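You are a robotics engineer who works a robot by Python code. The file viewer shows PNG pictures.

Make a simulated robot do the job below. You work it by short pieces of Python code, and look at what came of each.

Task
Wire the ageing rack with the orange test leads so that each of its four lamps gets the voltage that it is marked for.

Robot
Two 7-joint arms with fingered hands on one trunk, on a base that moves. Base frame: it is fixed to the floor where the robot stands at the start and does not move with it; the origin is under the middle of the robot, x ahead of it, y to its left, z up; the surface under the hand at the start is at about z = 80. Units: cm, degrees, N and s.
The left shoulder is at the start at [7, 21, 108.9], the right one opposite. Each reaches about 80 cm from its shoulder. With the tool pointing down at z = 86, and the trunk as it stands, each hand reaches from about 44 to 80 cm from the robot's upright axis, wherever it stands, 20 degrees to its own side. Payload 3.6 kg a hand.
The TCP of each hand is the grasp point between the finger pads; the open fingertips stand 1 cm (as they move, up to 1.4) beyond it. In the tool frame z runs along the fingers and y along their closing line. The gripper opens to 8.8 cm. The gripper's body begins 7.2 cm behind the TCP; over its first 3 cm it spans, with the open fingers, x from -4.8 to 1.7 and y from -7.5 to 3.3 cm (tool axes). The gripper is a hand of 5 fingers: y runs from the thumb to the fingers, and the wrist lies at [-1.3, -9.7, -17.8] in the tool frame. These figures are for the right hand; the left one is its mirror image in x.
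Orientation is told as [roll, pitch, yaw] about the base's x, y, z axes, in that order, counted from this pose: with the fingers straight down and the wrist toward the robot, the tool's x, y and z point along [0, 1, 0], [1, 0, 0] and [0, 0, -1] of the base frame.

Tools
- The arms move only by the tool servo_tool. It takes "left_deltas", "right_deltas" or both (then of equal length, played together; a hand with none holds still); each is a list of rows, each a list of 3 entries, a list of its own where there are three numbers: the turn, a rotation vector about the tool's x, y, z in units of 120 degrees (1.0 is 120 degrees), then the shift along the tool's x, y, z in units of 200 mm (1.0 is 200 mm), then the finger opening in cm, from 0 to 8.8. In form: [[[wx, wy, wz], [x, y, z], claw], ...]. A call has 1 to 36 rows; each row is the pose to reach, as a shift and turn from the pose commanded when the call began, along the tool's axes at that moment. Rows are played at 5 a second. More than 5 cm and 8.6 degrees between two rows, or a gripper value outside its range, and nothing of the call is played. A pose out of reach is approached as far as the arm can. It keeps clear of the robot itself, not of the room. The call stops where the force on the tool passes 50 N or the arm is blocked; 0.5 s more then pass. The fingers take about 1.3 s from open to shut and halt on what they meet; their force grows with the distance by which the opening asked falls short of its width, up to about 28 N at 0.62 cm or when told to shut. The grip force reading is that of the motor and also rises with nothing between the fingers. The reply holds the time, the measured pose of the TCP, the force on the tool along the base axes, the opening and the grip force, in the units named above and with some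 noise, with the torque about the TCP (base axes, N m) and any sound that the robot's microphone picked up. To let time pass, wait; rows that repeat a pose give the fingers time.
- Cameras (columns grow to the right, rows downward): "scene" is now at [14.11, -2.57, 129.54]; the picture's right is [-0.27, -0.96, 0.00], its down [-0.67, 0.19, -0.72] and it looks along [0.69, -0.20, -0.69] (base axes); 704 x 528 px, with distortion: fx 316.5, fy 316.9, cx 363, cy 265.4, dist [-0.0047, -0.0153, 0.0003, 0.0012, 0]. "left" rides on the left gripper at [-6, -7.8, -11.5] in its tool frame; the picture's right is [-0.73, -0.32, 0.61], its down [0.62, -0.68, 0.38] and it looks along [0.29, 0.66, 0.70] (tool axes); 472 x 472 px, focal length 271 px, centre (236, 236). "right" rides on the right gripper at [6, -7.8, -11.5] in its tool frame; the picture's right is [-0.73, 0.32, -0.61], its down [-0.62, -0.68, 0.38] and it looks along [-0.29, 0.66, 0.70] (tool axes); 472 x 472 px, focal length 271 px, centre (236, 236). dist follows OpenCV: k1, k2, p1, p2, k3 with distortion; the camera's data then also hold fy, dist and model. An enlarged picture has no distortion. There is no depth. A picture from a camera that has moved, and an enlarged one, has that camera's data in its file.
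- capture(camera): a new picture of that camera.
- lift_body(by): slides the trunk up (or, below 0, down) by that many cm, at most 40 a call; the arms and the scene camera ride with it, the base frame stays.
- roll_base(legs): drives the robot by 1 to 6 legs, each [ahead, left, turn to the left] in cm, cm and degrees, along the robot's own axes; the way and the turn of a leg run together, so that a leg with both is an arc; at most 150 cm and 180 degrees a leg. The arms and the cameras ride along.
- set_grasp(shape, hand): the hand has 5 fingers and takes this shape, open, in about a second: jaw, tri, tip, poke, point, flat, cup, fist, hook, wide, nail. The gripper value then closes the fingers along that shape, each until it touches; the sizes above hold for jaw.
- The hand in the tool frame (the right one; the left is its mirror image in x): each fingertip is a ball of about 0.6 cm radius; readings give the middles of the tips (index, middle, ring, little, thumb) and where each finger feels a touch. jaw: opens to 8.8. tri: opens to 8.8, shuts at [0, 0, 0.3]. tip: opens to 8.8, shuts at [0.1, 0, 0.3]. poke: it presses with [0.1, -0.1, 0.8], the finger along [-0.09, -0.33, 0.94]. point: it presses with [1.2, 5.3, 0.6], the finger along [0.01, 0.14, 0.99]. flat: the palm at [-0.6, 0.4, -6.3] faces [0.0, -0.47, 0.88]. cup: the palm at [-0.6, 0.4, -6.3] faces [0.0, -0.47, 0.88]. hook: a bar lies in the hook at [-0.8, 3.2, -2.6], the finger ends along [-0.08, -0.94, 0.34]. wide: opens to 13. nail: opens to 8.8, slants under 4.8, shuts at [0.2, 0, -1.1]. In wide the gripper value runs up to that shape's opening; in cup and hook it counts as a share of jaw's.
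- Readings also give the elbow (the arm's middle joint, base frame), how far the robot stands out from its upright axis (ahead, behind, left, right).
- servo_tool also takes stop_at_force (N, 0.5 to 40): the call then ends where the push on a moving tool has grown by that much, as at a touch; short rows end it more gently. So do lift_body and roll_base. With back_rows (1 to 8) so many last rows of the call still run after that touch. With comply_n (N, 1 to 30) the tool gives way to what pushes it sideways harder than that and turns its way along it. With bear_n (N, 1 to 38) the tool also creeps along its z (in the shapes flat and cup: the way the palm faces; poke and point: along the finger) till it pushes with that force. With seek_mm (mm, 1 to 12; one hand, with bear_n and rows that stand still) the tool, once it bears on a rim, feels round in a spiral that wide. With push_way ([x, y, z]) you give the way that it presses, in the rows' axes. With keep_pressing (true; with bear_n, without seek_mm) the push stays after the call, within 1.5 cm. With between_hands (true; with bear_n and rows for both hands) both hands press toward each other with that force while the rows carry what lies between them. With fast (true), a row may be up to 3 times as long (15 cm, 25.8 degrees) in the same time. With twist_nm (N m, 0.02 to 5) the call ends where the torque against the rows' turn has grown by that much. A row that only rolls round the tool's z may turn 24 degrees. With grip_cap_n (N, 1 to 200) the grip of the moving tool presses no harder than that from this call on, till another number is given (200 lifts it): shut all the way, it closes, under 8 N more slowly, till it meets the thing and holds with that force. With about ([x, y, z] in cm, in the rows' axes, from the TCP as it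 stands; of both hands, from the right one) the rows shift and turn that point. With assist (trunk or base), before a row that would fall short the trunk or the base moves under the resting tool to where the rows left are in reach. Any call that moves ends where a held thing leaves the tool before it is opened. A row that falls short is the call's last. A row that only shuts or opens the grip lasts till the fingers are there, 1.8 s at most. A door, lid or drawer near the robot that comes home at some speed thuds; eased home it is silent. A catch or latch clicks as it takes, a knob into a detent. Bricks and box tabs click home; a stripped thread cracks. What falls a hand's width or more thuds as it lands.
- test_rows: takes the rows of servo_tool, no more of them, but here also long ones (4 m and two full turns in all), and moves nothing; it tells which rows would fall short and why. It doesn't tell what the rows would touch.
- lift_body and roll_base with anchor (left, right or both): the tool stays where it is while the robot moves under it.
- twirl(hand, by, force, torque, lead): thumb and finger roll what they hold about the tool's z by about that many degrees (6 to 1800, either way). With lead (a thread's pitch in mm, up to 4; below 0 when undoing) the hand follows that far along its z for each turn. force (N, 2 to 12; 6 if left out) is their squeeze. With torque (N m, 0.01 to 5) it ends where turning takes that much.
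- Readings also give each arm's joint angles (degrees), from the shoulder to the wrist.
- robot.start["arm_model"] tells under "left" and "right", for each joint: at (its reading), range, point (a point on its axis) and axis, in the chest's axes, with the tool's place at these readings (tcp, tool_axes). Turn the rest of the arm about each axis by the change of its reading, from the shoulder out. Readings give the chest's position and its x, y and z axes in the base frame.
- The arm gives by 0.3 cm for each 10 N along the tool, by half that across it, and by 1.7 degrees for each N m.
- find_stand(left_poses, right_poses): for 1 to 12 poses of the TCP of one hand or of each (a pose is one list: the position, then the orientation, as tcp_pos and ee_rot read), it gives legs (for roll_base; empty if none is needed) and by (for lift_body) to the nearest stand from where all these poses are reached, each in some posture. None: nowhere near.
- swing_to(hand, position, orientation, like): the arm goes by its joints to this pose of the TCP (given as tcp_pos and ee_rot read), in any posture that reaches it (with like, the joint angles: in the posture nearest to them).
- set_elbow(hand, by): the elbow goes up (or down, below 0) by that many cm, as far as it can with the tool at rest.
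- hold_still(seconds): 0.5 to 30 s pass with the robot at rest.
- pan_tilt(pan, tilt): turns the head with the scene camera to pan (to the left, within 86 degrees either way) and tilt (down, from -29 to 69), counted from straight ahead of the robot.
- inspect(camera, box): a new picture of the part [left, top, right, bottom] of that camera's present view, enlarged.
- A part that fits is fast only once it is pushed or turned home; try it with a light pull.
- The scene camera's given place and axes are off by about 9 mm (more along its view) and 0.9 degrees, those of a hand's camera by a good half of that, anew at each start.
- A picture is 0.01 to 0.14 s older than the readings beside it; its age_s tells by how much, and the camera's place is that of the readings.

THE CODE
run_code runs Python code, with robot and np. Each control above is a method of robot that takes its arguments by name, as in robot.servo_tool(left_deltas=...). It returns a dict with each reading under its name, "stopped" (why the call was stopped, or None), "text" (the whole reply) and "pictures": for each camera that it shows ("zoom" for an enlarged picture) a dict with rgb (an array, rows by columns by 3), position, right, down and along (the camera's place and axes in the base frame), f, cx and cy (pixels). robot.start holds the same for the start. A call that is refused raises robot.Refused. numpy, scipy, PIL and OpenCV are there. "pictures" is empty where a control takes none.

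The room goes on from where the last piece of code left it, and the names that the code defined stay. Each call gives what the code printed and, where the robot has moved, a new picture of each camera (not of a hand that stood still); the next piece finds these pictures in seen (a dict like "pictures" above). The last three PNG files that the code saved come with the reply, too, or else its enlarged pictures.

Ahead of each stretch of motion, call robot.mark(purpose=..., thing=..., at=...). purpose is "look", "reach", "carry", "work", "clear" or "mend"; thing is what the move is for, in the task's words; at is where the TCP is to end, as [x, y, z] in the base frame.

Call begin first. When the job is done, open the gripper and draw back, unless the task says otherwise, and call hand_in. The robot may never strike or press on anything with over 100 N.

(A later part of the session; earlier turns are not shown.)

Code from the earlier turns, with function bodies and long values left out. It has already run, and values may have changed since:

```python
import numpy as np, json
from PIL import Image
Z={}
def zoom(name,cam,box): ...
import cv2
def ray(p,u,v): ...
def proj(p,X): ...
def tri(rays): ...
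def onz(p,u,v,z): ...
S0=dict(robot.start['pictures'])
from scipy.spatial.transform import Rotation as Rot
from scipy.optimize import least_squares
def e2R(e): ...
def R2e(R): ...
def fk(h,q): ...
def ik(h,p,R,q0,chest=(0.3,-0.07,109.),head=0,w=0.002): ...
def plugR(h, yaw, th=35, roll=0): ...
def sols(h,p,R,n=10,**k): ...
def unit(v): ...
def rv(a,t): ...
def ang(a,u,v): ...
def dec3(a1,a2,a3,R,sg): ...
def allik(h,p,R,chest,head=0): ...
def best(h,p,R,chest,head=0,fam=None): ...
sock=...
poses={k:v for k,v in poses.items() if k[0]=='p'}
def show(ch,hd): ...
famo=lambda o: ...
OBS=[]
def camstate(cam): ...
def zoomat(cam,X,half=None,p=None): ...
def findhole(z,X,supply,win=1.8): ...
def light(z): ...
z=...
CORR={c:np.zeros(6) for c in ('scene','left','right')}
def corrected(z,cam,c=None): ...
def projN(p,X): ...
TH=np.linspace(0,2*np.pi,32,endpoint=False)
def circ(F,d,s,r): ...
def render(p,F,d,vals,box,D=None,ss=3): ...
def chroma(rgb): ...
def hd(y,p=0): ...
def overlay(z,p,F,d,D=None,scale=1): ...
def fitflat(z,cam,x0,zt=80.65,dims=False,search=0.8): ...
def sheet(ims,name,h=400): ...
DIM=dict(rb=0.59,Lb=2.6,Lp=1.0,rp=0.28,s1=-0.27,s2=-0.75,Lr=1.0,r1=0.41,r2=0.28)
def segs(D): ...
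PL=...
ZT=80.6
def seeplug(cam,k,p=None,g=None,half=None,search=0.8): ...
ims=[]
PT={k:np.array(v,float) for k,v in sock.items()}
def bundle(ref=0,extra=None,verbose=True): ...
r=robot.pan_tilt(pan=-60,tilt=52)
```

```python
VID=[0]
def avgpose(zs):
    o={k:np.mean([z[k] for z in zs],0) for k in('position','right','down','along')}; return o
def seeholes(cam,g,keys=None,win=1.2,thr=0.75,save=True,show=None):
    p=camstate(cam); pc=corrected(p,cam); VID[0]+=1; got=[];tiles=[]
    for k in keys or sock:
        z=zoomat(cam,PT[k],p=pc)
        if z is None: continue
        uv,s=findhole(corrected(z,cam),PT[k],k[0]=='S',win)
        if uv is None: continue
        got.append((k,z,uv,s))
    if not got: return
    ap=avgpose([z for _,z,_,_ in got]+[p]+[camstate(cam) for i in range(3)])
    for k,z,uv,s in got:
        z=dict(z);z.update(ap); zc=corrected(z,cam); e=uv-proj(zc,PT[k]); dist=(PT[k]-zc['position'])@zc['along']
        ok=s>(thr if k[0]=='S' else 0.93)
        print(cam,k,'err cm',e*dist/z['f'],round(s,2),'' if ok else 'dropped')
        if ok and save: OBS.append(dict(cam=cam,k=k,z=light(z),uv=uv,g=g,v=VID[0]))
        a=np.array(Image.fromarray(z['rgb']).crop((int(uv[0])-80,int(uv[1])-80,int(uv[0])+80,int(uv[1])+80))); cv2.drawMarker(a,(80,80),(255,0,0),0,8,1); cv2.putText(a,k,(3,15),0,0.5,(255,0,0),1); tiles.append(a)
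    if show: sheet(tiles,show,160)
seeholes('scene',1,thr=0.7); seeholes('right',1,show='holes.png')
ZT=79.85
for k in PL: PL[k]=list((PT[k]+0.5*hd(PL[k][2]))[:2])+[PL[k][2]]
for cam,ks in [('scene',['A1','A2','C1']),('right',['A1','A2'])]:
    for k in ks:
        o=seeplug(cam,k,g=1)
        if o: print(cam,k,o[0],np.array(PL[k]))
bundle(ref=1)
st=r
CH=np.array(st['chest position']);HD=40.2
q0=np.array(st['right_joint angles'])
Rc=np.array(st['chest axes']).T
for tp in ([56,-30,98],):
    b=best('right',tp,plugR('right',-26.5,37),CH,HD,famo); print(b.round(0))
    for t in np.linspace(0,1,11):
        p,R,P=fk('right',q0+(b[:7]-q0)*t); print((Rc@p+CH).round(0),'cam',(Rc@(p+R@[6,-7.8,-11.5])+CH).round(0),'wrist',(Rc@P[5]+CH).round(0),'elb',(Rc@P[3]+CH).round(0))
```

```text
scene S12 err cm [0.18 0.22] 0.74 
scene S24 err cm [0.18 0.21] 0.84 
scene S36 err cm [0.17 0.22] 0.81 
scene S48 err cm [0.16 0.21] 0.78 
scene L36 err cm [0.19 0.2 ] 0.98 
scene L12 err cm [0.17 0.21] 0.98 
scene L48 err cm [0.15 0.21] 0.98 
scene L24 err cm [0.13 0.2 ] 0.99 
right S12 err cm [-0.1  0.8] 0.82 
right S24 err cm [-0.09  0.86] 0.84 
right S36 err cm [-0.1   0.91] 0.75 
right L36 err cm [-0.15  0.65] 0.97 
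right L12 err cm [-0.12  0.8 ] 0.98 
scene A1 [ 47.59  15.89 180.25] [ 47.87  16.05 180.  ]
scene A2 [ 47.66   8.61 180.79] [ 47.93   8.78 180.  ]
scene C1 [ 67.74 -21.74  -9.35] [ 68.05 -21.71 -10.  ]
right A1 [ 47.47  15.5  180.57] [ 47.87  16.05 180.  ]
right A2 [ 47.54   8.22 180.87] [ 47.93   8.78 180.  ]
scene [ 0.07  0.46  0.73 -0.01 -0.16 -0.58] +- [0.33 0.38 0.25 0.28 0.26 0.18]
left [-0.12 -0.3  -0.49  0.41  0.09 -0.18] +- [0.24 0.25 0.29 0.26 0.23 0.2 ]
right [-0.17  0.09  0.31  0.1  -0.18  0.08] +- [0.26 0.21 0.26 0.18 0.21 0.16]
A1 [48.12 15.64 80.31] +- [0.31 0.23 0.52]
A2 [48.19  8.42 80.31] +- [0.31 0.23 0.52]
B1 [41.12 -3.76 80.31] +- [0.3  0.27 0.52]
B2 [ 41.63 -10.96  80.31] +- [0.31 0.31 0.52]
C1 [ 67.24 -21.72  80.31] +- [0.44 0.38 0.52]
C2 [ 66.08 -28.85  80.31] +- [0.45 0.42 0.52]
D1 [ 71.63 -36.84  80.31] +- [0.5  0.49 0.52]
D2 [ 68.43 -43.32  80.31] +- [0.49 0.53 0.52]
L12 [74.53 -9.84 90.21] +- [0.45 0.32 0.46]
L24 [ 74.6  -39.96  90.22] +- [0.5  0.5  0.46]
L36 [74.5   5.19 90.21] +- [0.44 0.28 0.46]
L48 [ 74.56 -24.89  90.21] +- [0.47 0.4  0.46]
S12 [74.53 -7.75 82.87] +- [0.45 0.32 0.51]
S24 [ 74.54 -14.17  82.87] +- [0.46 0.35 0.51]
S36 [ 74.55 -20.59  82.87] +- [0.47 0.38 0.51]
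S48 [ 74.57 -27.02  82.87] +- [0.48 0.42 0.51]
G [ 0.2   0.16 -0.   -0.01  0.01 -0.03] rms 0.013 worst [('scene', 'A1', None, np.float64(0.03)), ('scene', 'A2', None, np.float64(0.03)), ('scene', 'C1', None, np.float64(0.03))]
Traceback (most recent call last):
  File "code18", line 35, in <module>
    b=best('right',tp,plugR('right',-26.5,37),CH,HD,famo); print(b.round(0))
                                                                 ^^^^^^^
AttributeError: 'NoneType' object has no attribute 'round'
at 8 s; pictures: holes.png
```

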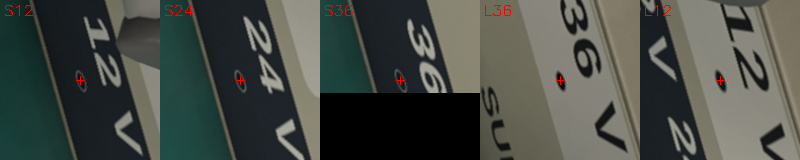

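```python
for tp in ([70.5,-36.3,80.6],[66,-34,88],[62,-32,95]):
    o=allik('right',tp,plugR('right',-26.5,37),CH,HD)
    o=o[(o[:,7]>8)&(o[:,5]>0)]
    print(tp);print(o[::2].round(0))
```

```text
[70.5, -36.3, 80.6]
[[  13.   39.   25.   37.  154.   63.  -35.   10.   38.  -18.  106.]
 [  15.   36.   32.   37.  148.   62.  -38.   16.   38.  -17.  106.]
 [  17.   34.   38.   37.  141.   60.  -40.   21.   38.  -16.  105.]
 [  18.   33.   45.   37.  135.   59.  -42.   22.   38.  -15.  105.]
 [  21.   31.   51.   37.  129.   57.  -44.   24.   39.  -14.  105.]
 [  23.   30.   58.   37.  122.   55.  -46.   26.   39.  -13.  105.]
 [  25.   28.   64.   37.  115.   52.  -48.   29.   39.  -12.  105.]
 [  28.   27.   70.   37.  109.   50.  -49.   31.   40.  -12.  105.]
 [  31.   27.   77.   37.  102.   47.  -50.   34.   40.  -11.  106.]
 [  33.   26.   83.   37.   94.   45.  -50.   35.   41.  -10.  106.]
 [  36.   26.   90.   37.   87.   42.  -50.   35.   41.  -10.  107.]
 [  39.   26.   96.   37.   79.   40.  -50.   35.   42.   -9.  107.]
 [  42.   27.  102.   37.   70.   37.  -49.   35.   42.   -9.  108.]
 [  44.   27.  109.   37.   61.   35.  -47.   35.   43.   -9.  109.]
 [  47.   28.  115.   37.   52.   33.  -44.   32.   44.   -9.  109.]
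 [  49.   29.  122.   37.   41.   31.  -41.   25.   44.   -9.  110.]
 [  52.   31.  128.   37.   30.   29.  -37.   19.   45.   -9.  111.]
 [  54.   32.  135.   37.   18.   28.  -32.   12.   45.   -9.  112.]
 [  54.   58. -137.   37.  -98.   46.    2.   10.   45.  -18.  116.]
 [  51.   60. -126.   37. -105.   49.    1.   21.   45.  -19.  116.]
 [  47.   61. -115.   37. -112.   51.    0.   30.   44.  -19.  115.]
 [  42.   62. -103.   37. -119.   54.   -1.   27.   44.  -20.  115.]
 [  37.   62.  -91.   37. -126.   56.   -3.   25.   43.  -21.  114.]
 [  31.   62.  -79.   37. -132.   58.   -5.   23.   43.  -21.  114.]
 [  26.   61.  -67.   37. -139.   60.   -7.   21.   42.  -21.  113.]
 [  22.   60.  -55.   37. -145.   61.   -9.   19.   42.  -21.  112.]
 [  18.   58.  -44.   37. -151.   63.  -12.   13.   41.  -22.  112.]]
[66, -34, 88]
[[  12.   17.   57.   77.  134.   73.  -65.    8.   32.  -11.  100.]
 [  17.   14.   62.   77.  130.   69.  -69.   12.   33.   -9.  100.]
 [  21.   12.   67.   77.  125.   65.  -72.   16.   34.   -7.  101.]
 [  26.   11.   73.   77.  120.   60.  -75.   21.   35.   -5.  102.]
 [  31.    9.   78.   77.  115.   56.  -78.   25.   36.   -3.  103.]
 [  35.    9.   84.   77.  111.   51.  -80.   30.   37.   -2.  104.]
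 [  40.    8.   89.   77.  106.   46.  -83.   31.   39.   -0.  105.]
 [  45.    8.   95.   77.  101.   41.  -84.   31.   40.    1.  107.]
 [  50.    9.  101.   77.   96.   36.  -85.   32.   41.    1.  108.]
 [  55.   10.  106.   77.   90.   31.  -86.   33.   43.    2.  110.]
 [  60.   12.  112.   77.   83.   26.  -85.   35.   44.    2.  112.]
 [  64.   14.  117.   77.   75.   21.  -83.   30.   45.    2.  114.]
 [  69.   16.  122.   77.   63.   16.  -77.   25.   46.    1.  116.]
 [  73.   19.  127.   77.   45.   12.  -65.   20.   47.    0.  118.]
 [  77.   22.  132.   77.   16.   10.  -41.   15.   48.   -1.  120.]
 [  81.   26.  137.   77.  -21.   10.  -10.   10.   49.   -2.  121.]
 [  64.   83. -117.   77. -130.   69.   12.   12.   42.  -27.  124.]]
[62, -32, 95]
[[  26.    3.   71.  100.  123.   70.  -89.   11.   33.   -2.  101.]
 [  31.    2.   76.  100.  120.   65.  -92.   16.   34.    0.  102.]
 [  37.    0.   81.  100.  116.   60.  -95.   21.   35.    2.  104.]
 [  43.   -0.   86.  100.  113.   54.  -99.   23.   37.    4.  106.]
 [  49.   -0.   92.  100.  110.   48. -101.   23.   38.    5.  108.]
 [  55.    0.   97.  100.  107.   42. -104.   23.   40.    6.  110.]
 [  61.    1.  102.  100.  104.   36. -107.   24.   41.    7.  113.]
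 [  67.    3.  107.  100.  101.   30. -109.   26.   43.    7.  115.]
 [  72.    5.  112.  100.   98.   24. -112.   28.   44.    7.  118.]
 [  78.    7.  117.  100.   95.   18. -114.   30.   45.    7.  120.]
 [  83.   10.  122.  100.   91.   11. -115.   25.   46.    6.  123.]
 [  88.   13.  126.  100.   84.    5. -113.   21.   47.    4.  125.]
 [  93.   17.  130.  100.  -59.    1.   25.   17.   48.    3.  128.]
 [  98.   21.  134.  100.  -88.    7.   49.   13.   49.    1.  130.]
 [ 102.   25.  137.  100.  -93.   14.   49.   10.   49.   -2.  132.]
 [ -54.  128.  -28.  100. -109.   47.   36.   12.   47.  -16.  136.]
 [ -49.  122.  -27.  100. -113.   53.   33.   17.   46.  -19.  136.]
 [ -44.  117.  -26.  100. -116.   59.   30.   22.   45.  -22.  135.]
 [ -37.  112.  -27.  100. -119.   64.   27.   17.   44.  -24.  134.]
 [ -29.  106.  -29.  100. -123.   70.   23.   11.   43.  -27.  133.]]
at 8 s; pictures: none, as the robot has not moved
```

```python
faml=lambda o:(o[:,5]>0)&(o[:,4]>60)&(o[:,2]>30)&(o[:,2]<95)&(o[:,1]<90)
def simswing(q0,q1,n=11):
    for t in np.linspace(0,1,n):
        p,R,P=fk('right',q0+(q1-q0)*t); print((Rc@p+CH).round(0),'cam',(Rc@(p+R@[6,-7.8,-11.5])+CH).round(0),'wrist',(Rc@P[5]+CH).round(0),'elb',(Rc@P[3]+CH).round(0),'z',(Rc@R[:,2]).round(1))
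for tp in ([61,-31.5,91],):
    b=best('right',tp,plugR('right',-26.5,37),CH,HD,faml); print(b.round(0))
    simswing(q0,b[:7])
for k,(p,yw,ro) in poses.items():
    if k[:2] in('pA','pB'): continue
    for ro in ((0,) if k[0]=='p' else (0,15,30)):
        b=best('right',np.array(p)-[0,0,.5],plugR('right',yw,37,ro),CH,HD,faml); print(k,ro,None if b is None else b.round(0))
```

```text
[ 31.  -1.  80.  97. 118.  59. -88.  22.  33.   1. 102.]
[ 56.  12. 142.] cam [ 46.  11. 154.] wrist [ 50.   4. 160.] elb [ 37. -20. 149.] z [ 0. -0. -1.]
[ 58.  11. 148.] cam [ 47.   4. 156.] wrist [ 51.  -4. 160.] elb [ 38. -25. 144.] z [ 0.1  0.4 -0.9]
[ 60.   7. 154.] cam [ 49.  -3. 157.] wrist [ 52. -11. 159.] elb [ 39. -28. 138.] z [ 0.3  0.7 -0.7]
[ 62.  -1. 159.] cam [ 50.  -9. 156.] wrist [ 54. -19. 155.] elb [ 40. -30. 132.] z [ 0.4  0.9 -0.3]
[ 64. -11. 162.] cam [ 52. -16. 153.] wrist [ 55. -24. 150.] elb [ 40. -29. 125.] z [0.6 0.8 0.1]
[ 66. -23. 159.] cam [ 55. -21. 149.] wrist [ 56. -29. 143.] elb [ 40. -27. 118.] z [0.7 0.6 0.4]
[ 67. -34. 152.] cam [ 57. -26. 144.] wrist [ 56. -31. 135.] elb [ 40. -24. 112.] z [0.8 0.2 0.6]
[ 68. -42. 139.] cam [ 60. -30. 136.] wrist [ 57. -31. 127.] elb [ 39. -18. 107.] z [ 0.9 -0.2  0.4]
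[ 68. -45. 123.] cam [ 62. -32. 126.] wrist [ 57. -29. 119.] elb [ 38. -12. 104.] z [ 0.9 -0.5  0. ]
[ 66. -41. 106.] cam [ 63. -30. 115.] wrist [ 56. -24. 111.] elb [ 36.  -5. 102.] z [ 0.8 -0.5 -0.4]
[ 61. -32.  91.] cam [ 63. -24. 104.] wrist [ 55. -18. 104.] elb [ 33.   1. 102.] z [ 0.5 -0.3 -0.8]
pC1 0 [ 14.   2.  55.  76. 126.  56. -65.  25.  28.  -4.  99.]
pC2 0 [  9.   7.  60.  76. 135.  52. -72.  29.  28.  -8.  98.]
pD1 0 [ 30.  28.  74.  34. 103.  48. -48.  32.  40. -12. 106.]
pD2 0 [ 23.  30.  80.  38. 111.  44. -57.  36.  39. -14. 105.]
S12 0 [ 27.   1.  44.  65. 117.  59. -61.  22.  33.   1. 102.]
S12 15 [ 26.   1.  49.  72. 136.  58. -72.  23.  32.   1. 101.]
S12 30 [ 38.  -4.  73.  75. 144.  54. -95.  19.  34.   5. 104.]
S24 0 [ 25.   3.  51.  68. 121.  53. -70.  26.  33.  -1. 101.]
S24 15 [ 28.   2.  61.  73. 139.  53. -85.  25.  33.  -0. 102.]
S24 30 [  49.    1.   94.   74.  143.   48. -117.   21.   39.    5.  108.]
S36 0 [ 23.   8.  57.  68. 128.  49. -77.  31.  33.  -4. 101.]
S36 15 [  44.    5.   92.   71.  134.   39. -114.   28.   39.    2.  106.]
S36 30 [  43.   10.   93.   70.  150.   52. -120.   14.   40.   -0.  106.]
S48 0 [ 28.  11.  73.  65. 129.  39. -92.  34.  36.  -5. 102.]
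S48 15 [  41.   13.   94.   66.  141.   40. -121.   23.   40.   -3.  106.]
S48 30 [  39.   19.   93.   63.  155.   53. -122.    9.   40.   -6.  106.]
L36 0 [ 40. -11.  43.  65. 101.  68. -60.  12.  33.   9. 106.]
L36 15 [ 37. -10.  43.  74. 120.  69. -66.  12.  32.   8. 105.]
L36 30 [ 37. -11.  49.  80. 136.  69. -73.  12.  32.   8. 105.]
L12 0 [ 30.  -3.  49.  81. 119.  63. -79.  18.  32.   3. 102.]
L12 15 [ 36.  -5.  62.  86. 132.  62. -92.  18.  34.   5. 104.]
L12 30 [  48.   -6.   79.   87.  140.   62. -108.   17.   37.    8.  108.]
L48 0 [  31.    6.   70.   81.  132.   51. -102.   29.   36.   -1.  103.]
L48 15 [  51.    8.   93.   82.  137.   49. -128.   27.   41.    2.  109.]
L48 30 [  51.   14.   94.   79.  147.   63. -128.   17.   43.   -1.  109.]
L24 0 [  39.   25.   93.   64.  140.   37. -129.   24.   42.   -9.  107.]
L24 15 [  39.   32.   94.   60.  150.   51. -131.   14.   43.  -12.  109.]
L24 30 [  33.   39.   93.   51.  161.   62. -125.    3.   42.  -16.  110.]
at 8 s; pictures: none, as the robot has not moved
```

```python
def flipw(q):
    q=np.array(q[:7],float); q[4]=(q[4]+360)%360-180; q[5]=-q[5]; q[6]=(q[6]+360)%360-180; return q
b=best('right',[61,-31.5,91],plugR('right',-26.5,37),CH,HD,faml); q1=flipw(b); print(q1)
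simswing(q0,q1)
CMD=[np.array(st['right_tcp_pos']),e2R(st['right_ee_rot'])]
from scipy.spatial.transform import Slerp
def torows(path,base=None):
    p0,Rb=base or CMD
    return [[(Rot.from_matrix(Rb.T@R).as_rotvec(degrees=True)/120).tolist(),(Rb.T@(p-p0)/20).tolist(),float(g)] for p,R,g in path]
def line(p1,R1,g,n=None,base=None,g0=None,step=4.,astep=7.5):
    p0,Rb=base or CMD; p1=np.array(p1,float); w=Rot.from_matrix(Rb.T@R1).as_rotvec()
    n=n or max(1,int(np.ceil(max(np.linalg.norm(p1-p0)/step,np.degrees(np.linalg.norm(w))/astep))))
    g0=g if g0 is None else g0
    return [(p0+(p1-p0)*t,Rb@Rot.from_rotvec(w*t).as_matrix(),g0+(g-g0)*t) for t in np.arange(1,n+1)/n]
rows=torows(line([61,-31.5,91],plugR('right',-26.5,37),3.2,g0=8.8)); print(len(rows))
print(robot.test_rows(right_deltas=rows)['text'])
```

```text
[ 30.86  -1.35  79.74  96.69 -61.55 -58.76  91.65]
[ 56.  12. 142.] cam [ 46.  11. 154.] wrist [ 50.   4. 160.] elb [ 37. -20. 149.] z [ 0. -0. -1.]
[ 62.   6. 146.] cam [ 50.   5. 155.] wrist [ 51.  -4. 160.] elb [ 38. -25. 144.] z [ 0.2  0.2 -1. ]
[ 67.  -2. 148.] cam [ 54.  -2. 156.] wrist [ 52. -11. 159.] elb [ 39. -28. 138.] z [ 0.4  0.4 -0.8]
[ 71. -11. 149.] cam [ 57. -10. 155.] wrist [ 54. -19. 155.] elb [ 40. -30. 132.] z [ 0.6  0.5 -0.7]
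[ 74. -20. 147.] cam [ 60. -17. 152.] wrist [ 55. -24. 150.] elb [ 40. -29. 125.] z [ 0.7  0.4 -0.5]
[ 76. -29. 141.] cam [ 63. -24. 147.] wrist [ 56. -29. 143.] elb [ 40. -27. 118.] z [ 0.9  0.3 -0.4]
[ 76. -36. 132.] cam [ 65. -29. 140.] wrist [ 56. -31. 135.] elb [ 40. -24. 112.] z [ 0.9  0.2 -0.4]
[ 74. -40. 122.] cam [ 66. -32. 131.] wrist [ 57. -31. 127.] elb [ 39. -18. 107.] z [ 0.9  0.  -0.4]
[ 71. -41. 110.] cam [ 66. -32. 121.] wrist [ 57. -29. 118.] elb [ 38. -12. 104.] z [ 0.8 -0.1 -0.5]
[ 66. -37.  99.] cam [ 65. -29. 112.] wrist [ 56. -24. 111.] elb [ 36.  -5. 102.] z [ 0.7 -0.2 -0.7]
[ 61. -32.  91.] cam [ 63. -24. 104.] wrist [ 55. -18. 104.] elb [ 33.   1. 102.] z [ 0.5 -0.3 -0.8]
22
right hand would fall short: row 16, 17, 18, 19, 20, 21, 22 (row 16: joint 6, 7 at its end (1 is at the shoulder); short by 2.8 cm and 7.0 degrees; another posture of the arm reaches the last pose; with assist the robot looks for a place from which the rows are in reach)
right fingertips at the last pose, as now bent (base frame): [[59.1, -36.2, 91.0], [58.5, -30.1, 93.9], [57.4, -29.2, 93.6], [56.4, -28.6, 93.4], [63.4, -27.3, 91.1]]
at 8 s; pictures: scene
```

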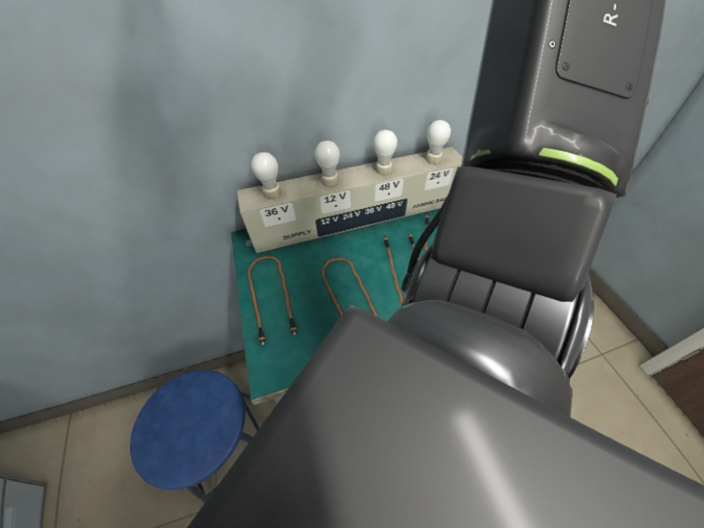

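```python
def brief(r):
    print('stopped:',r['stopped'],'| t',r['time'])
    for k in('right_tcp_pos','right_ee_rot','right_force','right_moment','right_gripper_width','right_grasp_force','right_joint angles','right_elbow','chest position'): print(' ',k,r.get(k))
    known=('time','left_','right_tcp','right_ee','right_force','right_moment','right_gripper','right_grasp','right_joint','right_elbow','right_shape','trunk','robot x','stands','chest','head')
    for l in r['text'].split('\n'):
        if not l.startswith(known): print('  >',l)
def swing(p,R,like):
    global st
    st=robot.swing_to(hand='right',position=[float(a) for a in p],orientation=[float(a) for a in R2e(R)],like=[float(a) for a in like[:7]])
    CMD[0]=np.array(p,float);CMD[1]=R; brief(st); return st
tp=[60,-31,92]; Rt=plugR('right',-26.5,37)
b=best('right',tp,Rt,CH,HD,faml); print(b.round(0))
robot.mark(purpose='reach',thing='plug of the right-most orange test lead',at=tp)
try: swing(tp,Rt,b)
except robot.Refused as e: print('refused',e)
```

```text
[ 30.  -3.  78. 101. 120.  61. -90.  20.  32.   2. 101.]
stopped: None | t 13.1
  right_tcp_pos [60.1, -30.98, 92.06]
  right_ee_rot [36.8, 0.2, -116.7]
  right_force [0.0, -0.3, 0.6]
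  right_moment [-0.02, -0.01, 0.0]
  right_gripper_width 8.81
  right_grasp_force 0.0
  right_joint angles [25.6, -1.9, 74.4, 101.4, 122.6, 65.5, -87.7]
  right_elbow [30.72, 0.2, 100.28]
  chest position [0.27, 4.25, 127.87]
  > right_fingertips: [[-0.04, 4.91, 0.2], [-0.74, -0.3, -3.99], [-2.12, -0.58, -4.62], [-3.1, -0.78, -5.13], [0.03, -5.05, 0.13]]
at 13 s; pictures: scene, right
```

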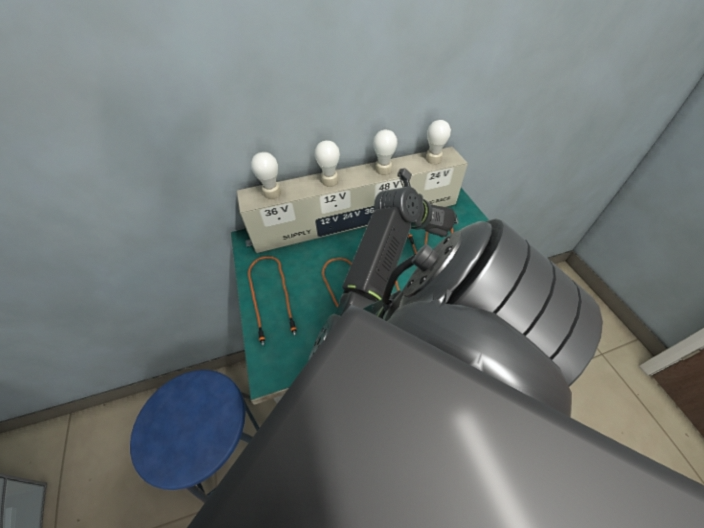

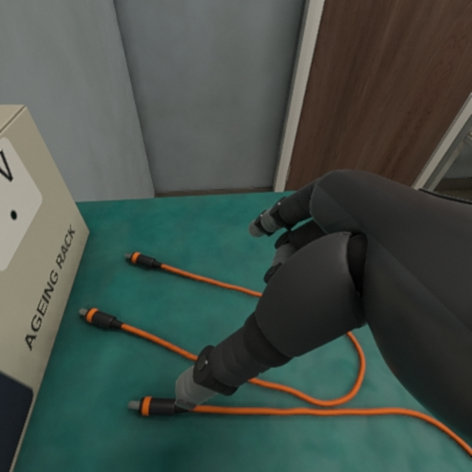

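```python
def syncPL(keys):
    global ZT
    ZT=float(np.mean([PT[k][2] for k in PL]))
    for k in keys: PL[k]=list((PT[k]+0.5*hd(PL[k][2]))[:2])+[PL[k][2]]
syncPL(PL)
seeholes('right',1,keys=['L24','S48','L48'])
ims=[]
for k in ('D1','D2','C2'):
    p=corrected(camstate('right'),'right')
    x,im=seeplug('right',k,p=p,g=1,half=55); OBS[-1]['v']=VID[0]; print(k,x,np.array(PL[k])); ims.append(im); PL[k][2]=x[2]
sheet(ims,'fit.png',300)
bundle(ref=1)
zoom('hand','scene',[355,150,475,240])
p=corrected(Z['hand'],'scene'); c=CMD[0]+CMD[1]@[6,-7.8,-11.5]
print(proj(p,c),p['f']/((c-p['position'])@p['along']),proj(p,CMD[0]+CMD[1]@[-1.3,-9.7,-17.8]))
```

```text
right L24 err cm [-0.66 -0.08] 0.95 
D1 [ 72.62 -37.01 -25.98] [ 72.07 -37.07 -27.  ]
D2 [ 69.39 -43.54 -26.38] [ 68.87 -43.54 -27.  ]
C2 [ 67.1  -28.82  -9.5 ] [ 66.57 -28.94 -10.  ]
scene [ 0.13  0.36  0.79  0.13 -0.26 -0.62] +- [0.32 0.35 0.23 0.24 0.21 0.16]
left [-0.15 -0.4  -0.56  0.43  0.07 -0.27] +- [0.22 0.24 0.26 0.25 0.21 0.19]
right [ 0.01  0.04  0.34  0.19 -0.2  -0.01] +- [0.16 0.15 0.22 0.15 0.19 0.14]
A1 [48.3  15.61 80.6 ] +- [0.16 0.12 0.3 ]
A2 [48.38  8.41 80.6 ] +- [0.14 0.11 0.3 ]
B1 [41.34 -3.73 80.6 ] +- [0.16 0.16 0.3 ]
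B2 [ 41.86 -10.91  80.6 ] +- [0.16 0.18 0.3 ]
C1 [ 67.46 -21.63  80.6 ] +- [0.15 0.13 0.3 ]
C2 [ 66.33 -28.73  80.6 ] +- [0.12 0.12 0.3 ]
D1 [ 71.86 -36.7   80.6 ] +- [0.14 0.16 0.3 ]
D2 [ 68.68 -43.17  80.6 ] +- [0.14 0.18 0.3 ]
L12 [74.67 -9.76 90.51] +- [0.14 0.12 0.28]
L24 [ 74.8  -39.81  90.53] +- [0.15 0.18 0.27]
L36 [74.61  5.23 90.52] +- [0.16 0.11 0.27]
L48 [ 74.74 -24.77  90.52] +- [0.14 0.14 0.28]
S12 [74.67 -7.68 83.21] +- [0.15 0.12 0.29]
S24 [ 74.69 -14.08  83.2 ] +- [0.14 0.12 0.29]
S36 [ 74.72 -20.48  83.21] +- [0.14 0.13 0.29]
S48 [ 74.75 -26.89  83.21] +- [0.14 0.14 0.29]
G [ 0.04  0.05 -0.01 -0.01  0.04 -0.04] rms 0.013 worst [('scene', 'A2', None, np.float64(0.03)), ('scene', 'A1', None, np.float64(0.03)), ('scene', 'L36', 1, np.float64(0.03))]
hand (525, 704, 3) 1843.3 49.0 672.6
[316.43 174.17] 27.462045219542023 [249.14 332.15]
at 13 s; pictures: fit.png, hand.png
```

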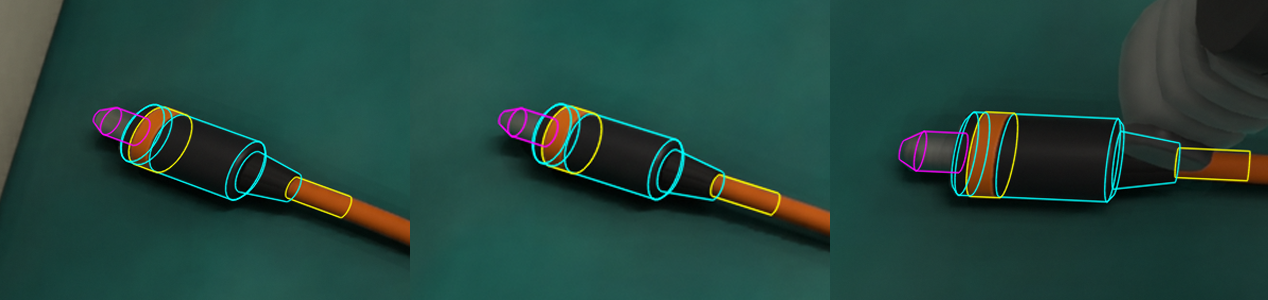

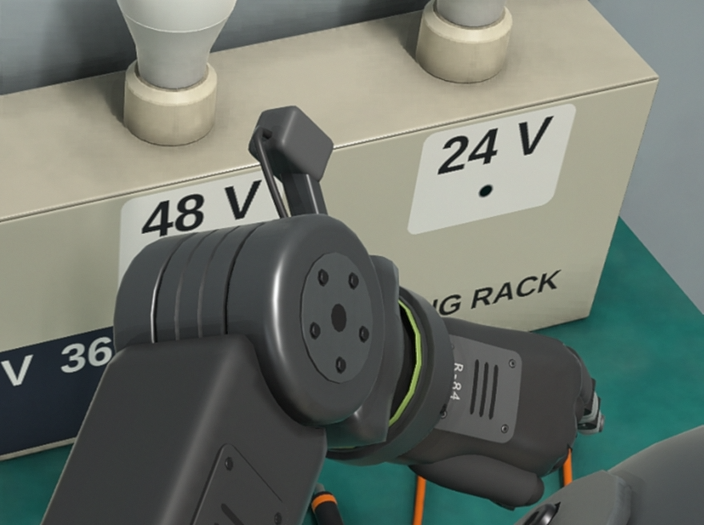

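```python
syncPL(PL)
TILT=38; GRIP=[8.8]
def go(path,show=True,test=True,**kw):
    global st
    rows=torows(path)
    if test:
        t=robot.test_rows(right_deltas=rows)['text']
        if 'fall short' in t and 'would fall short' in t: print(t); raise RuntimeError('rows fall short')
    st=robot.servo_tool(right_deltas=rows,**kw)
    if st['stopped'] is None and not any(k in kw for k in('bear_n','comply_n')): CMD[0],CMD[1]=path[-1][0].copy(),path[-1][1].copy()
    else: CMD[0],CMD[1]=np.array(st['right_tcp_pos']),e2R(st['right_ee_rot'])
    GRIP[0]=path[-1][2]
    if show: brief(st)
    return st
def ease(p1,R1,g,n,base=None,g0=None):
    p0,Rb=base or CMD; p1=np.array(p1,float); w=Rot.from_matrix(Rb.T@R1).as_rotvec(); g0=GRIP[0] if g0 is None else g0
    s=np.arange(1,n+1)/n; s=0.5*s+0.5*(3*s*s-2*s**3)
    return [(p0+(p1-p0)*t,Rb@Rot.from_rotvec(w*t).as_matrix(),g0+(g-g0)*t) for t in s]
def grasppose(k,back=1.4,yaw=None,dz=0.):
    R=plugR('right',PL[k][2] if yaw is None else yaw,TILT)
    c=np.r_[PL[k][:2],ZT+dz]-back*hd(PL[k][2])
    return c-R@np.array([0.05,0,0.28]),R
pg,Rg=grasppose('D1',1.5,-25.5); print(pg,PL['D1'],ZT)
tp=pg+[-0.9,0.43,2.4]
robot.mark(purpose='reach',thing='plug of the right-most orange test lead',at=pg.tolist())
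go(ease(tp,Rg,3.0,8))
```

```text
[ 70.77 -36.17  80.79] [np.float64(72.3091126935172), np.float64(-36.91598288263669), np.float64(-25.981599060582084)] 80.59822856888798
stopped: None | t 15.4
  right_tcp_pos [69.89, -35.81, 83.11]
  right_ee_rot [37.8, -0.1, -115.8]
  right_force [-0.5, -0.1, 0.4]
  right_moment [-0.01, 0.02, -0.01]
  right_gripper_width 2.72
  right_grasp_force 0.0
  right_joint angles [27.5, 20.8, 73.0, 53.0, 113.0, 51.9, -60.8]
  right_elbow [37.91, -8.94, 103.74]
  chest position [0.3, 4.23, 127.87]
  > right_fingertips: [[-0.04, 2.04, 0.46], [-0.68, -0.31, -3.92], [-2.12, -0.58, -4.62], [-2.98, -0.71, -5.19], [-0.03, -2.21, 0.32]]
  > right joints allow a turn about the tool's z of: [90.0, -230.0]
at 15 s; pictures: scene, right
```

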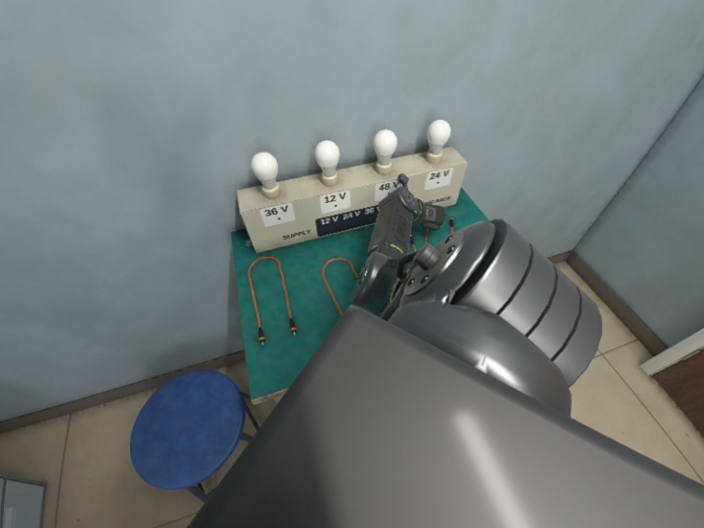

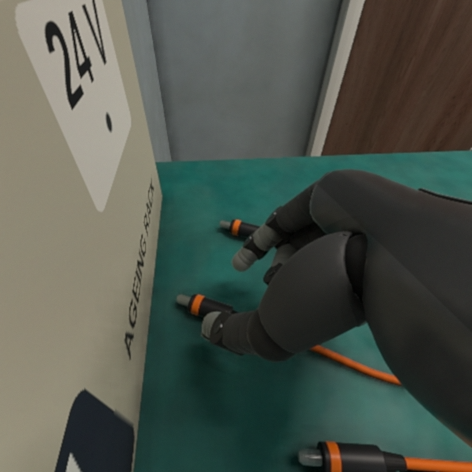

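```python
def meas(n=4):
    rs=[robot.capture(camera='right') for i in range(n)]
    ps=[r['pictures']['right'] for r in rs]; ap=avgpose(ps)
    return ap
r=robot.capture(camera='right'); print(r.keys())
p=S0['right'];R=e2R(robot.start['right_ee_rot']);t=np.array(robot.start['right_tcp_pos'])
print(R.T@(p['position']-t),R.T@p['right'],R.T@p['down'],R.T@p['along'])
p=st['pictures']['right'];R=e2R(st['right_ee_rot']);t=np.array(st['right_tcp_pos'])
print(R.T@(p['position']-t),(R.T@np.c_[p['right'],p['down'],p['along']]).round(4).tolist())
seeholes('right',1,keys=['L24'],show='holes.png')
def tipsover(im,p,t,R,tips,rad=0.6):
    for f in tips:
        c=t+R@np.array(f); d=unit(c-p['position'])
        cv2.polylines(im,[np.round(projN(p,circ(c,d,0,rad))*16).astype(np.int32)],True,(255,0,0),1,cv2.LINE_AA,4)
    return im
z=zoom('g','right',[165,235,285,355]); p=corrected(z,'right')
im=overlay(z,p,np.r_[PL['D1'][:2],ZT],hd(PL['D1'][2])); tipsover(im,p,t,R,[st['right_fingertips'][0],st['right_fingertips'][4]])
z2=zoom('g2','right',[290,352,410,472]); p2=corrected(z2,'right')
sheet([im,overlay(z2,p2,np.r_[PL['C2'][:2],ZT],hd(PL['C2'][2]))],'fit.png',700)
```

```text
dict_keys(['stopped', 'text', 'taken', 'pictures'])
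[  5.92  -7.91 -11.44] [-0.73  0.32 -0.61] [-0.62 -0.68  0.38] [-0.29  0.66  0.7 ]
Traceback (most recent call last):
  File "code25", line 9, in <module>
    p=st['pictures']['right'];R=e2R(st['right_ee_rot']);t=np.array(st['right_tcp_pos'])
      ~~~~~~~~~~~~~~^^^^^^^^^
KeyError: 'right'
at 15 s; pictures: none, as the robot has not moved
```

```python
print(r['text'],r['taken'])
p=camstate('right');R=e2R(st['right_ee_rot']);t=np.array(st['right_tcp_pos'])
print(R.T@(p['position']-t),(R.T@np.c_[p['right'],p['down'],p['along']]).round(4).tolist())
print([camstate('right')['position'].tolist() for i in range(3)])
seeholes('right',1,keys=['L24'],show='holes.png')
def tipsover(im,p,t,R,tips,rad=0.6):
    for f in tips:
        c=t+R@np.array(f); d=unit(c-p['position'])
        cv2.polylines(im,[np.round(projN(p,circ(c,d,0,rad))*16).astype(np.int32)],True,(255,0,0),1,cv2.LINE_AA,4)
    return im
z=zoom('g','right',[165,235,285,355]); p=corrected(z,'right')
im=overlay(z,p,np.r_[PL['D1'][:2],ZT],hd(PL['D1'][2])); tipsover(im,p,t,R,[st['right_fingertips'][0],st['right_fingertips'][4]])
z2=zoom('g2','right',[290,352,410,472]); p2=corrected(z2,'right')
sheet([im,overlay(z2,p2,np.r_[PL['C2'][:2],ZT],hd(PL['C2'][2]))],'fit.png',700)
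```

```text
taken 
[  6.1   -7.65 -11.52] [[-0.7256, -0.6236, -0.291], [0.3224, -0.6816, 0.6568], [-0.608, 0.3828, 0.6956]]
[[71.21, -27.93, 95.94], [71.21, -27.93, 95.94], [71.21, -27.93, 95.94]]
right L24 err cm [-0.11 -0.05] 0.96 
g (472, 472, 3) 1067.7 279.3 3.9
g2 (472, 472, 3) 1067.7 -212.4 -456.3
at 15 s; pictures: g.png, g2.png, fit.png
```

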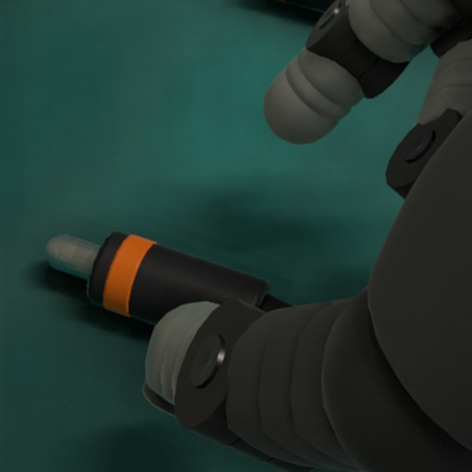

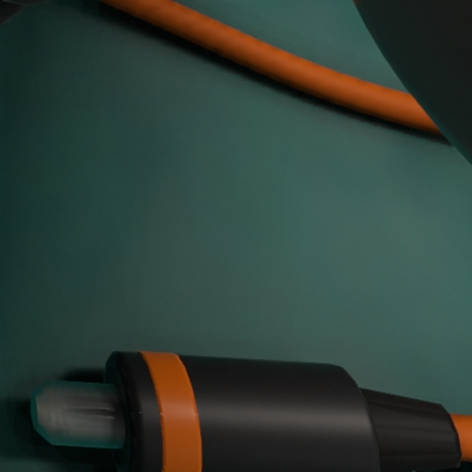

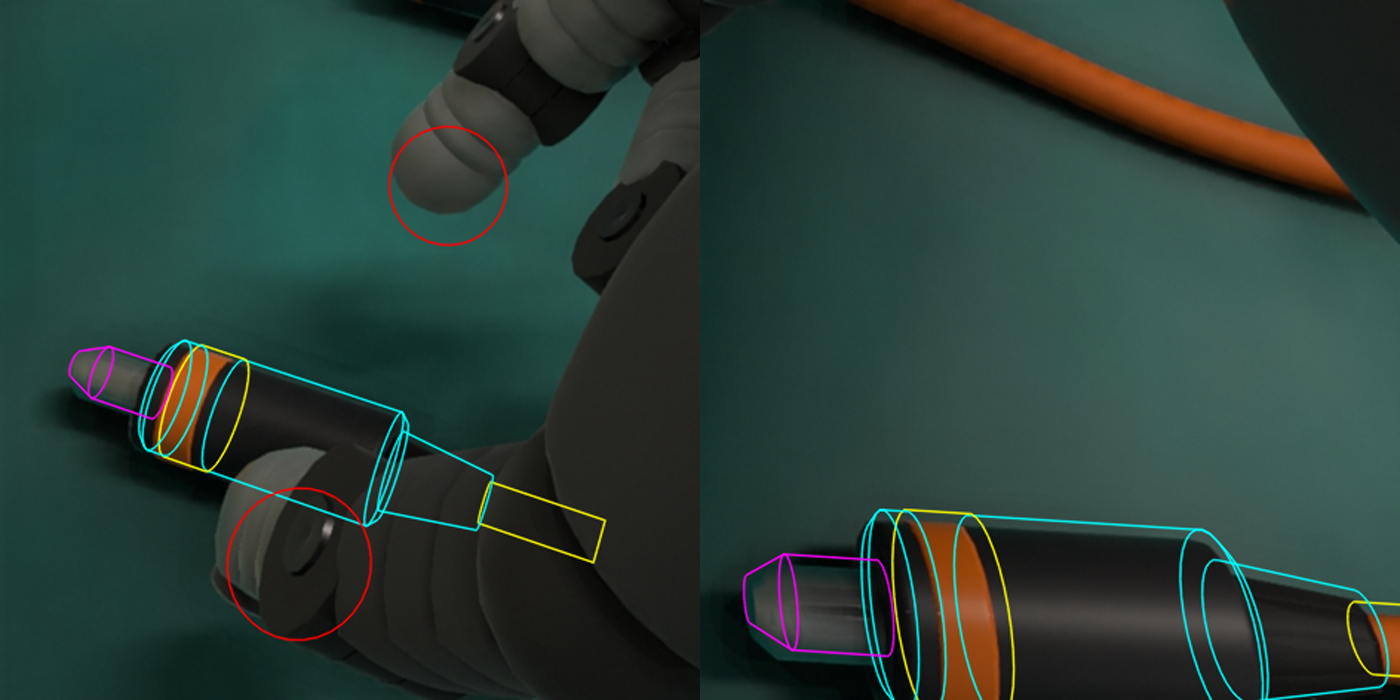

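```python
for v,t,e in [(2,[56.37,11.8,142.0],[0.2,0.1,40.1]),(3,[60.1,-30.98,92.06],[36.8,0.2,-116.7]),(4,[69.89,-35.81,83.11],[37.8,-0.1,-115.8])]:
    o=[o for o in OBS if o.get('v')==v and o['cam']=='right'][0]['z']; R=e2R(e)
    print(v,o['position'],R.T@(o['position']-t),(R.T@np.c_[o['right'],o['down'],o['along']]).round(4).tolist())
print({k:v for k,v in seen['right'].items() if k!='rgb'})
p,R,P=fk('right',np.array(st['right_joint angles'])); Rc=np.array(st['chest axes']).T; print(Rc@p+st['chest position'],R2e(Rc@R))
print(robot.test_rows(right_deltas=[[[0,0,0],[0,0,0],3.0]])['text'])
```

```text
2 [ 46.63  11.25 153.47] [  5.89  -7.82 -11.44] [[-0.7239, -0.6257, -0.2908], [0.3243, -0.6806, 0.6569], [-0.6089, 0.3813, 0.6956]]
3 [ 61.54 -23.19 104.83] [  5.86  -7.65 -11.53] [[-0.7264, -0.6243, -0.2877], [0.3229, -0.6793, 0.659], [-0.6068, 0.3858, 0.695]]
4 [ 71.21 -27.93  95.94] [  6.1   -7.65 -11.52] [[-0.7256, -0.6236, -0.291], [0.3224, -0.6816, 0.6568], [-0.608, 0.3828, 0.6956]]
{'position': array([ 71.21, -27.93,  95.94]), 'right': array([-0.99,  0.12,  0.04]), 'down': array([ 0.06,  0.72, -0.69]), 'along': array([-0.11, -0.68, -0.73]), 'f': 271.4, 'cx': 236.0, 'cy': 236.0, 'age_s': 0.035}
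[ 69.71 -36.    83.35] [  37.8    -0.03 -115.81]
every row is in reach
right fingertips at the last pose, as now bent (base frame): [[69.2, -37.7, 82.9], [67.3, -34.2, 85.8], [66.1, -33.3, 85.5], [65.1, -32.7, 85.4], [71.0, -33.8, 82.9]]
at 15 s; pictures: scene
```

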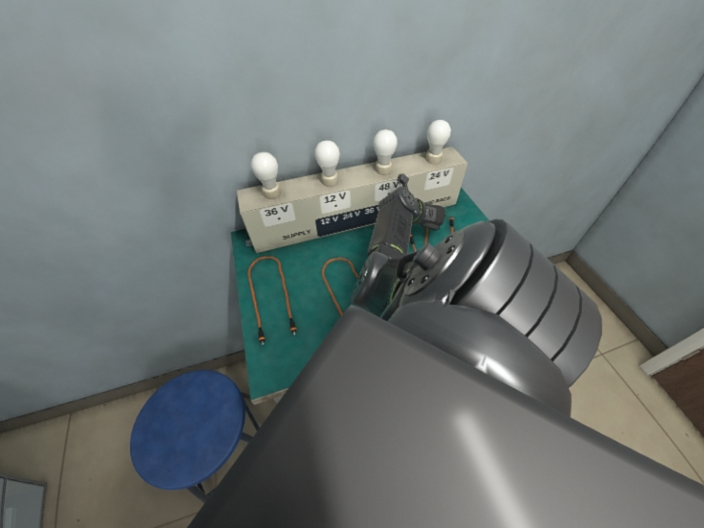

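```python
CAMOFF=np.array([5.92,-7.89,-11.45]); CAMB=np.array([[-0.7256,-0.6238,-0.2905],[0.3229,-0.6815,0.6568],[-0.6076,0.3827,0.6959]])
U,_,Vt=np.linalg.svd(CAMB); CAMB=U@Vt
def toolof(z):
    B=np.c_[z['right'],z['down'],z['along']]; U,_,Vt=np.linalg.svd(B); R=U@Vt@CAMB.T
    return z['position']-R@CAMOFF,R
def fitfront(z,cam,x0,mask,zt=None):
    zt=zt or ZT; p=corrected(z,cam); C=chroma(z['rgb']); H,W=C.shape
    uv=projN(p,np.vstack([circ(np.r_[x0[:2],zt],hd(x0[2]),s,1.1) for s in(-3,1.4)]))
    l,t=np.maximum(uv.min(0),0).astype(int); r,b=np.minimum(uv.max(0),[W,H]).astype(int)
    Cs=C[t:b,l:r]; M=mask[t:b,l:r]; vals=[np.percentile(Cs[M],80),0.0,np.percentile(Cs[M],0.5),0.15]
    x=np.array(x0,float); stp=np.array([.02,.02,1.])
    for sg in (8,3,1.2):
        Cb=cv2.GaussianBlur(Cs,(0,0),sg)
        f=lambda x:(cv2.GaussianBlur(render(p,np.r_[x[:2],zt],hd(x[2]),vals,(l,t,r,b)),(0,0),np.hypot(sg,1))-Cb)[M]
        for it in range(5):
            e=f(x); J=np.stack([(f(x+np.eye(3)[i]*stp[i])-f(x-np.eye(3)[i]*stp[i]))/2 for i in range(3)],1); w=1/np.sqrt(1+(e/0.2)**2)
            x-=np.clip(np.linalg.lstsq(J*w[:,None],e*w,rcond=None)[0],-8,8)*stp
    return x
z=Z['g']; m=np.full((472,472),1,np.uint8); cv2.fillPoly(m,[np.array([[130,335],[190,290],[250,285],[275,250],[472,200],[472,472],[120,472]])],0)
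x=fitfront(z,'right',PL['D1'],m>0); print(x,np.array(PL['D1']))
OBS.append(dict(cam='right',k='D1',z=light(z),uv=proj(corrected(z,'right'),np.r_[x[:2],ZT]-0.5*hd(x[2])),g=1,v=4))
z2=Z['g2']; x2=fitfront(z2,'right',PL['C2'],np.ones((472,472),bool)); print(x2,np.array(PL['C2']))
OBS.append(dict(cam='right',k='C2',z=light(z2),uv=proj(corrected(z2,'right'),np.r_[x2[:2],ZT]-0.5*hd(x2[2])),g=1,v=4))
bundle(ref=1); syncPL(PL)
t,R=toolof(z); print(t,R2e(R))
p=corrected(z,'right'); im=overlay(z,p,np.r_[PL['D1'][:2],ZT],hd(PL['D1'][2])); tipsover(im,p,t,R,[st['right_fingertips'][0],st['right_fingertips'][4]])
z0=Z['fr2']; t0,R_=toolof(z0); im0=tipsover(z0['rgb'].copy(),corrected(z0,'right'),t0,R_,[[-0.04,4.91,0.2],[0.03,-5.05,0.13]])
sheet([im,im0],'fit.png',700)
```

```text
[ 72.38 -36.94 -28.07] [ 72.31 -36.92 -25.98]
[ 66.9  -28.74  -9.04] [ 66.83 -28.82  -9.5 ]
scene [ 0.17  0.35  0.78  0.12 -0.29 -0.63] +- [0.31 0.35 0.23 0.24 0.21 0.16]
left [-0.14 -0.41 -0.58  0.41  0.07 -0.27] +- [0.22 0.23 0.25 0.24 0.21 0.19]
right [ 0.11  0.03  0.38  0.18 -0.32 -0.02] +- [0.14 0.15 0.22 0.14 0.16 0.14]
A1 [48.26 15.6  80.64] +- [0.15 0.11 0.26]
A2 [48.35  8.4  80.64] +- [0.14 0.11 0.26]
B1 [41.32 -3.75 80.63] +- [0.16 0.16 0.26]
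B2 [ 41.85 -10.92  80.63] +- [0.16 0.17 0.26]
C1 [ 67.43 -21.62  80.63] +- [0.13 0.12 0.26]
C2 [ 66.32 -28.71  80.63] +- [0.11 0.1  0.26]
D1 [ 71.84 -36.68  80.64] +- [0.11 0.12 0.26]
D2 [ 68.67 -43.14  80.63] +- [0.13 0.14 0.26]
L12 [74.64 -9.75 90.55] +- [0.12 0.11 0.25]
L24 [ 74.78 -39.78  90.56] +- [0.13 0.13 0.25]
L36 [74.57  5.24 90.56] +- [0.14 0.11 0.25]
L48 [ 74.71 -24.75  90.55] +- [0.11 0.12 0.25]
S12 [74.63 -7.67 83.25] +- [0.12 0.11 0.26]
S24 [ 74.66 -14.07  83.24] +- [0.11 0.11 0.26]
S36 [ 74.69 -20.46  83.24] +- [0.11 0.12 0.26]
S48 [ 74.72 -26.87  83.25] +- [0.11 0.12 0.26]
G [ 0.03  0.06 -0.01 -0.01  0.05 -0.06] rms 0.013 worst [('scene', 'A2', None, np.float64(0.03)), ('scene', 'C2', None, np.float64(0.03)), ('right', 'C2', None, np.float64(0.03))]
[ 69.87 -36.07  83.28] [  37.78   -0.1  -115.83]
at 15 s; pictures: fit.png
```

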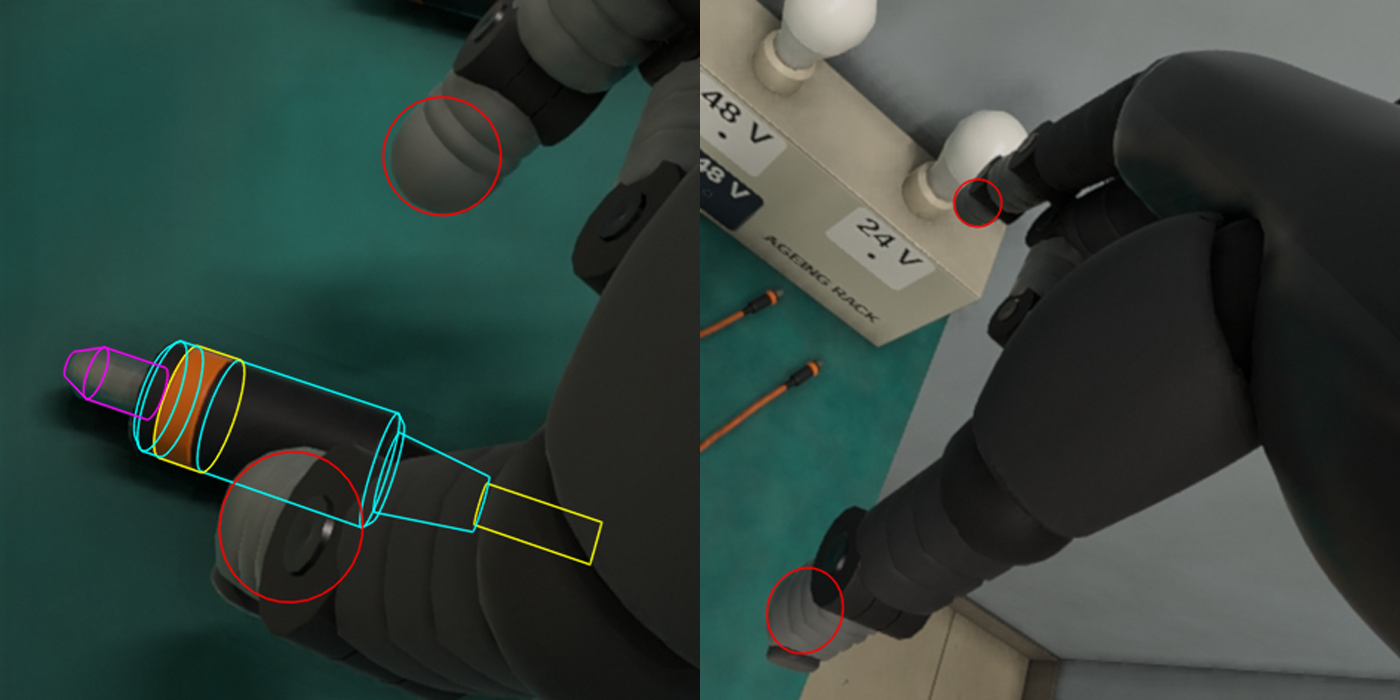

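```python
def sync():
    p=camstate('right'); t,R=toolof(p); CMD[0],CMD[1]=t,R; return t,R
PIN=np.array([-0.03,-0.08,0.39])
def grasppose(k,back=1.4,yaw=None,dz=0.):
    R=plugR('right',PL[k][2] if yaw is None else yaw,TILT)
    c=np.r_[PL[k][:2],ZT+dz]-back*hd(PL[k][2])
    return c-R@PIN,R
sync()
pg,Rg=grasppose('D1',1.5,-26); print(pg,CMD[0])
path=ease(pg+[0,0,0.7],Rg,2.6,4)+[(pg+[0,0,dz],Rg,2.6) for dz in np.arange(0.55,-0.41,-0.1)]
go(path,stop_at_force=2.0)
t,R=sync(); print(t,R2e(R),'pinch',t+R@PIN)
```

```text
[ 70.71 -36.22  80.96] [ 69.87 -36.07  83.28]
stopped: stopped in row 12 (right hand): the force on the tool changed by as much as was asked; the commanded pose now lies on the row's line, as far along as the tool got | t 18.3
  right_tcp_pos [70.85, -36.0, 81.0]
  right_ee_rot [38.2, -0.3, -115.9]
  right_force [0.2, -1.2, 1.7]
  right_moment [-0.04, 0.02, 0.02]
  right_gripper_width 2.56
  right_grasp_force 0.0
  right_joint angles [27.8, 25.2, 71.0, 41.3, 108.9, 49.5, -51.1]
  right_elbow [39.32, -10.79, 104.6]
  chest position [0.29, 4.22, 127.87]
  > right_fingertips: [[-0.01, 1.82, 0.32], [-0.68, -0.31, -3.92], [-2.12, -0.58, -4.62], [-3.12, -0.69, -5.18], [0.01, -2.0, 0.22]]
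  > right_touch: [[-0.42, 2.1, 0.99], -, -, -, [-0.53, -2.11, 0.87]]
  > right joints allow a turn about the tool's z of: [40.0, -180.0]
  > stopped in row 12 (right hand): the force on the tool changed by as much as was asked; the commanded pose now lies on the row's line, as far along as the tool got
[ 70.69 -36.08  81.1 ] [  38.16   -0.18 -115.79] pinch [ 70.92 -36.11  80.78]
at 18 s; pictures: scene, right
```

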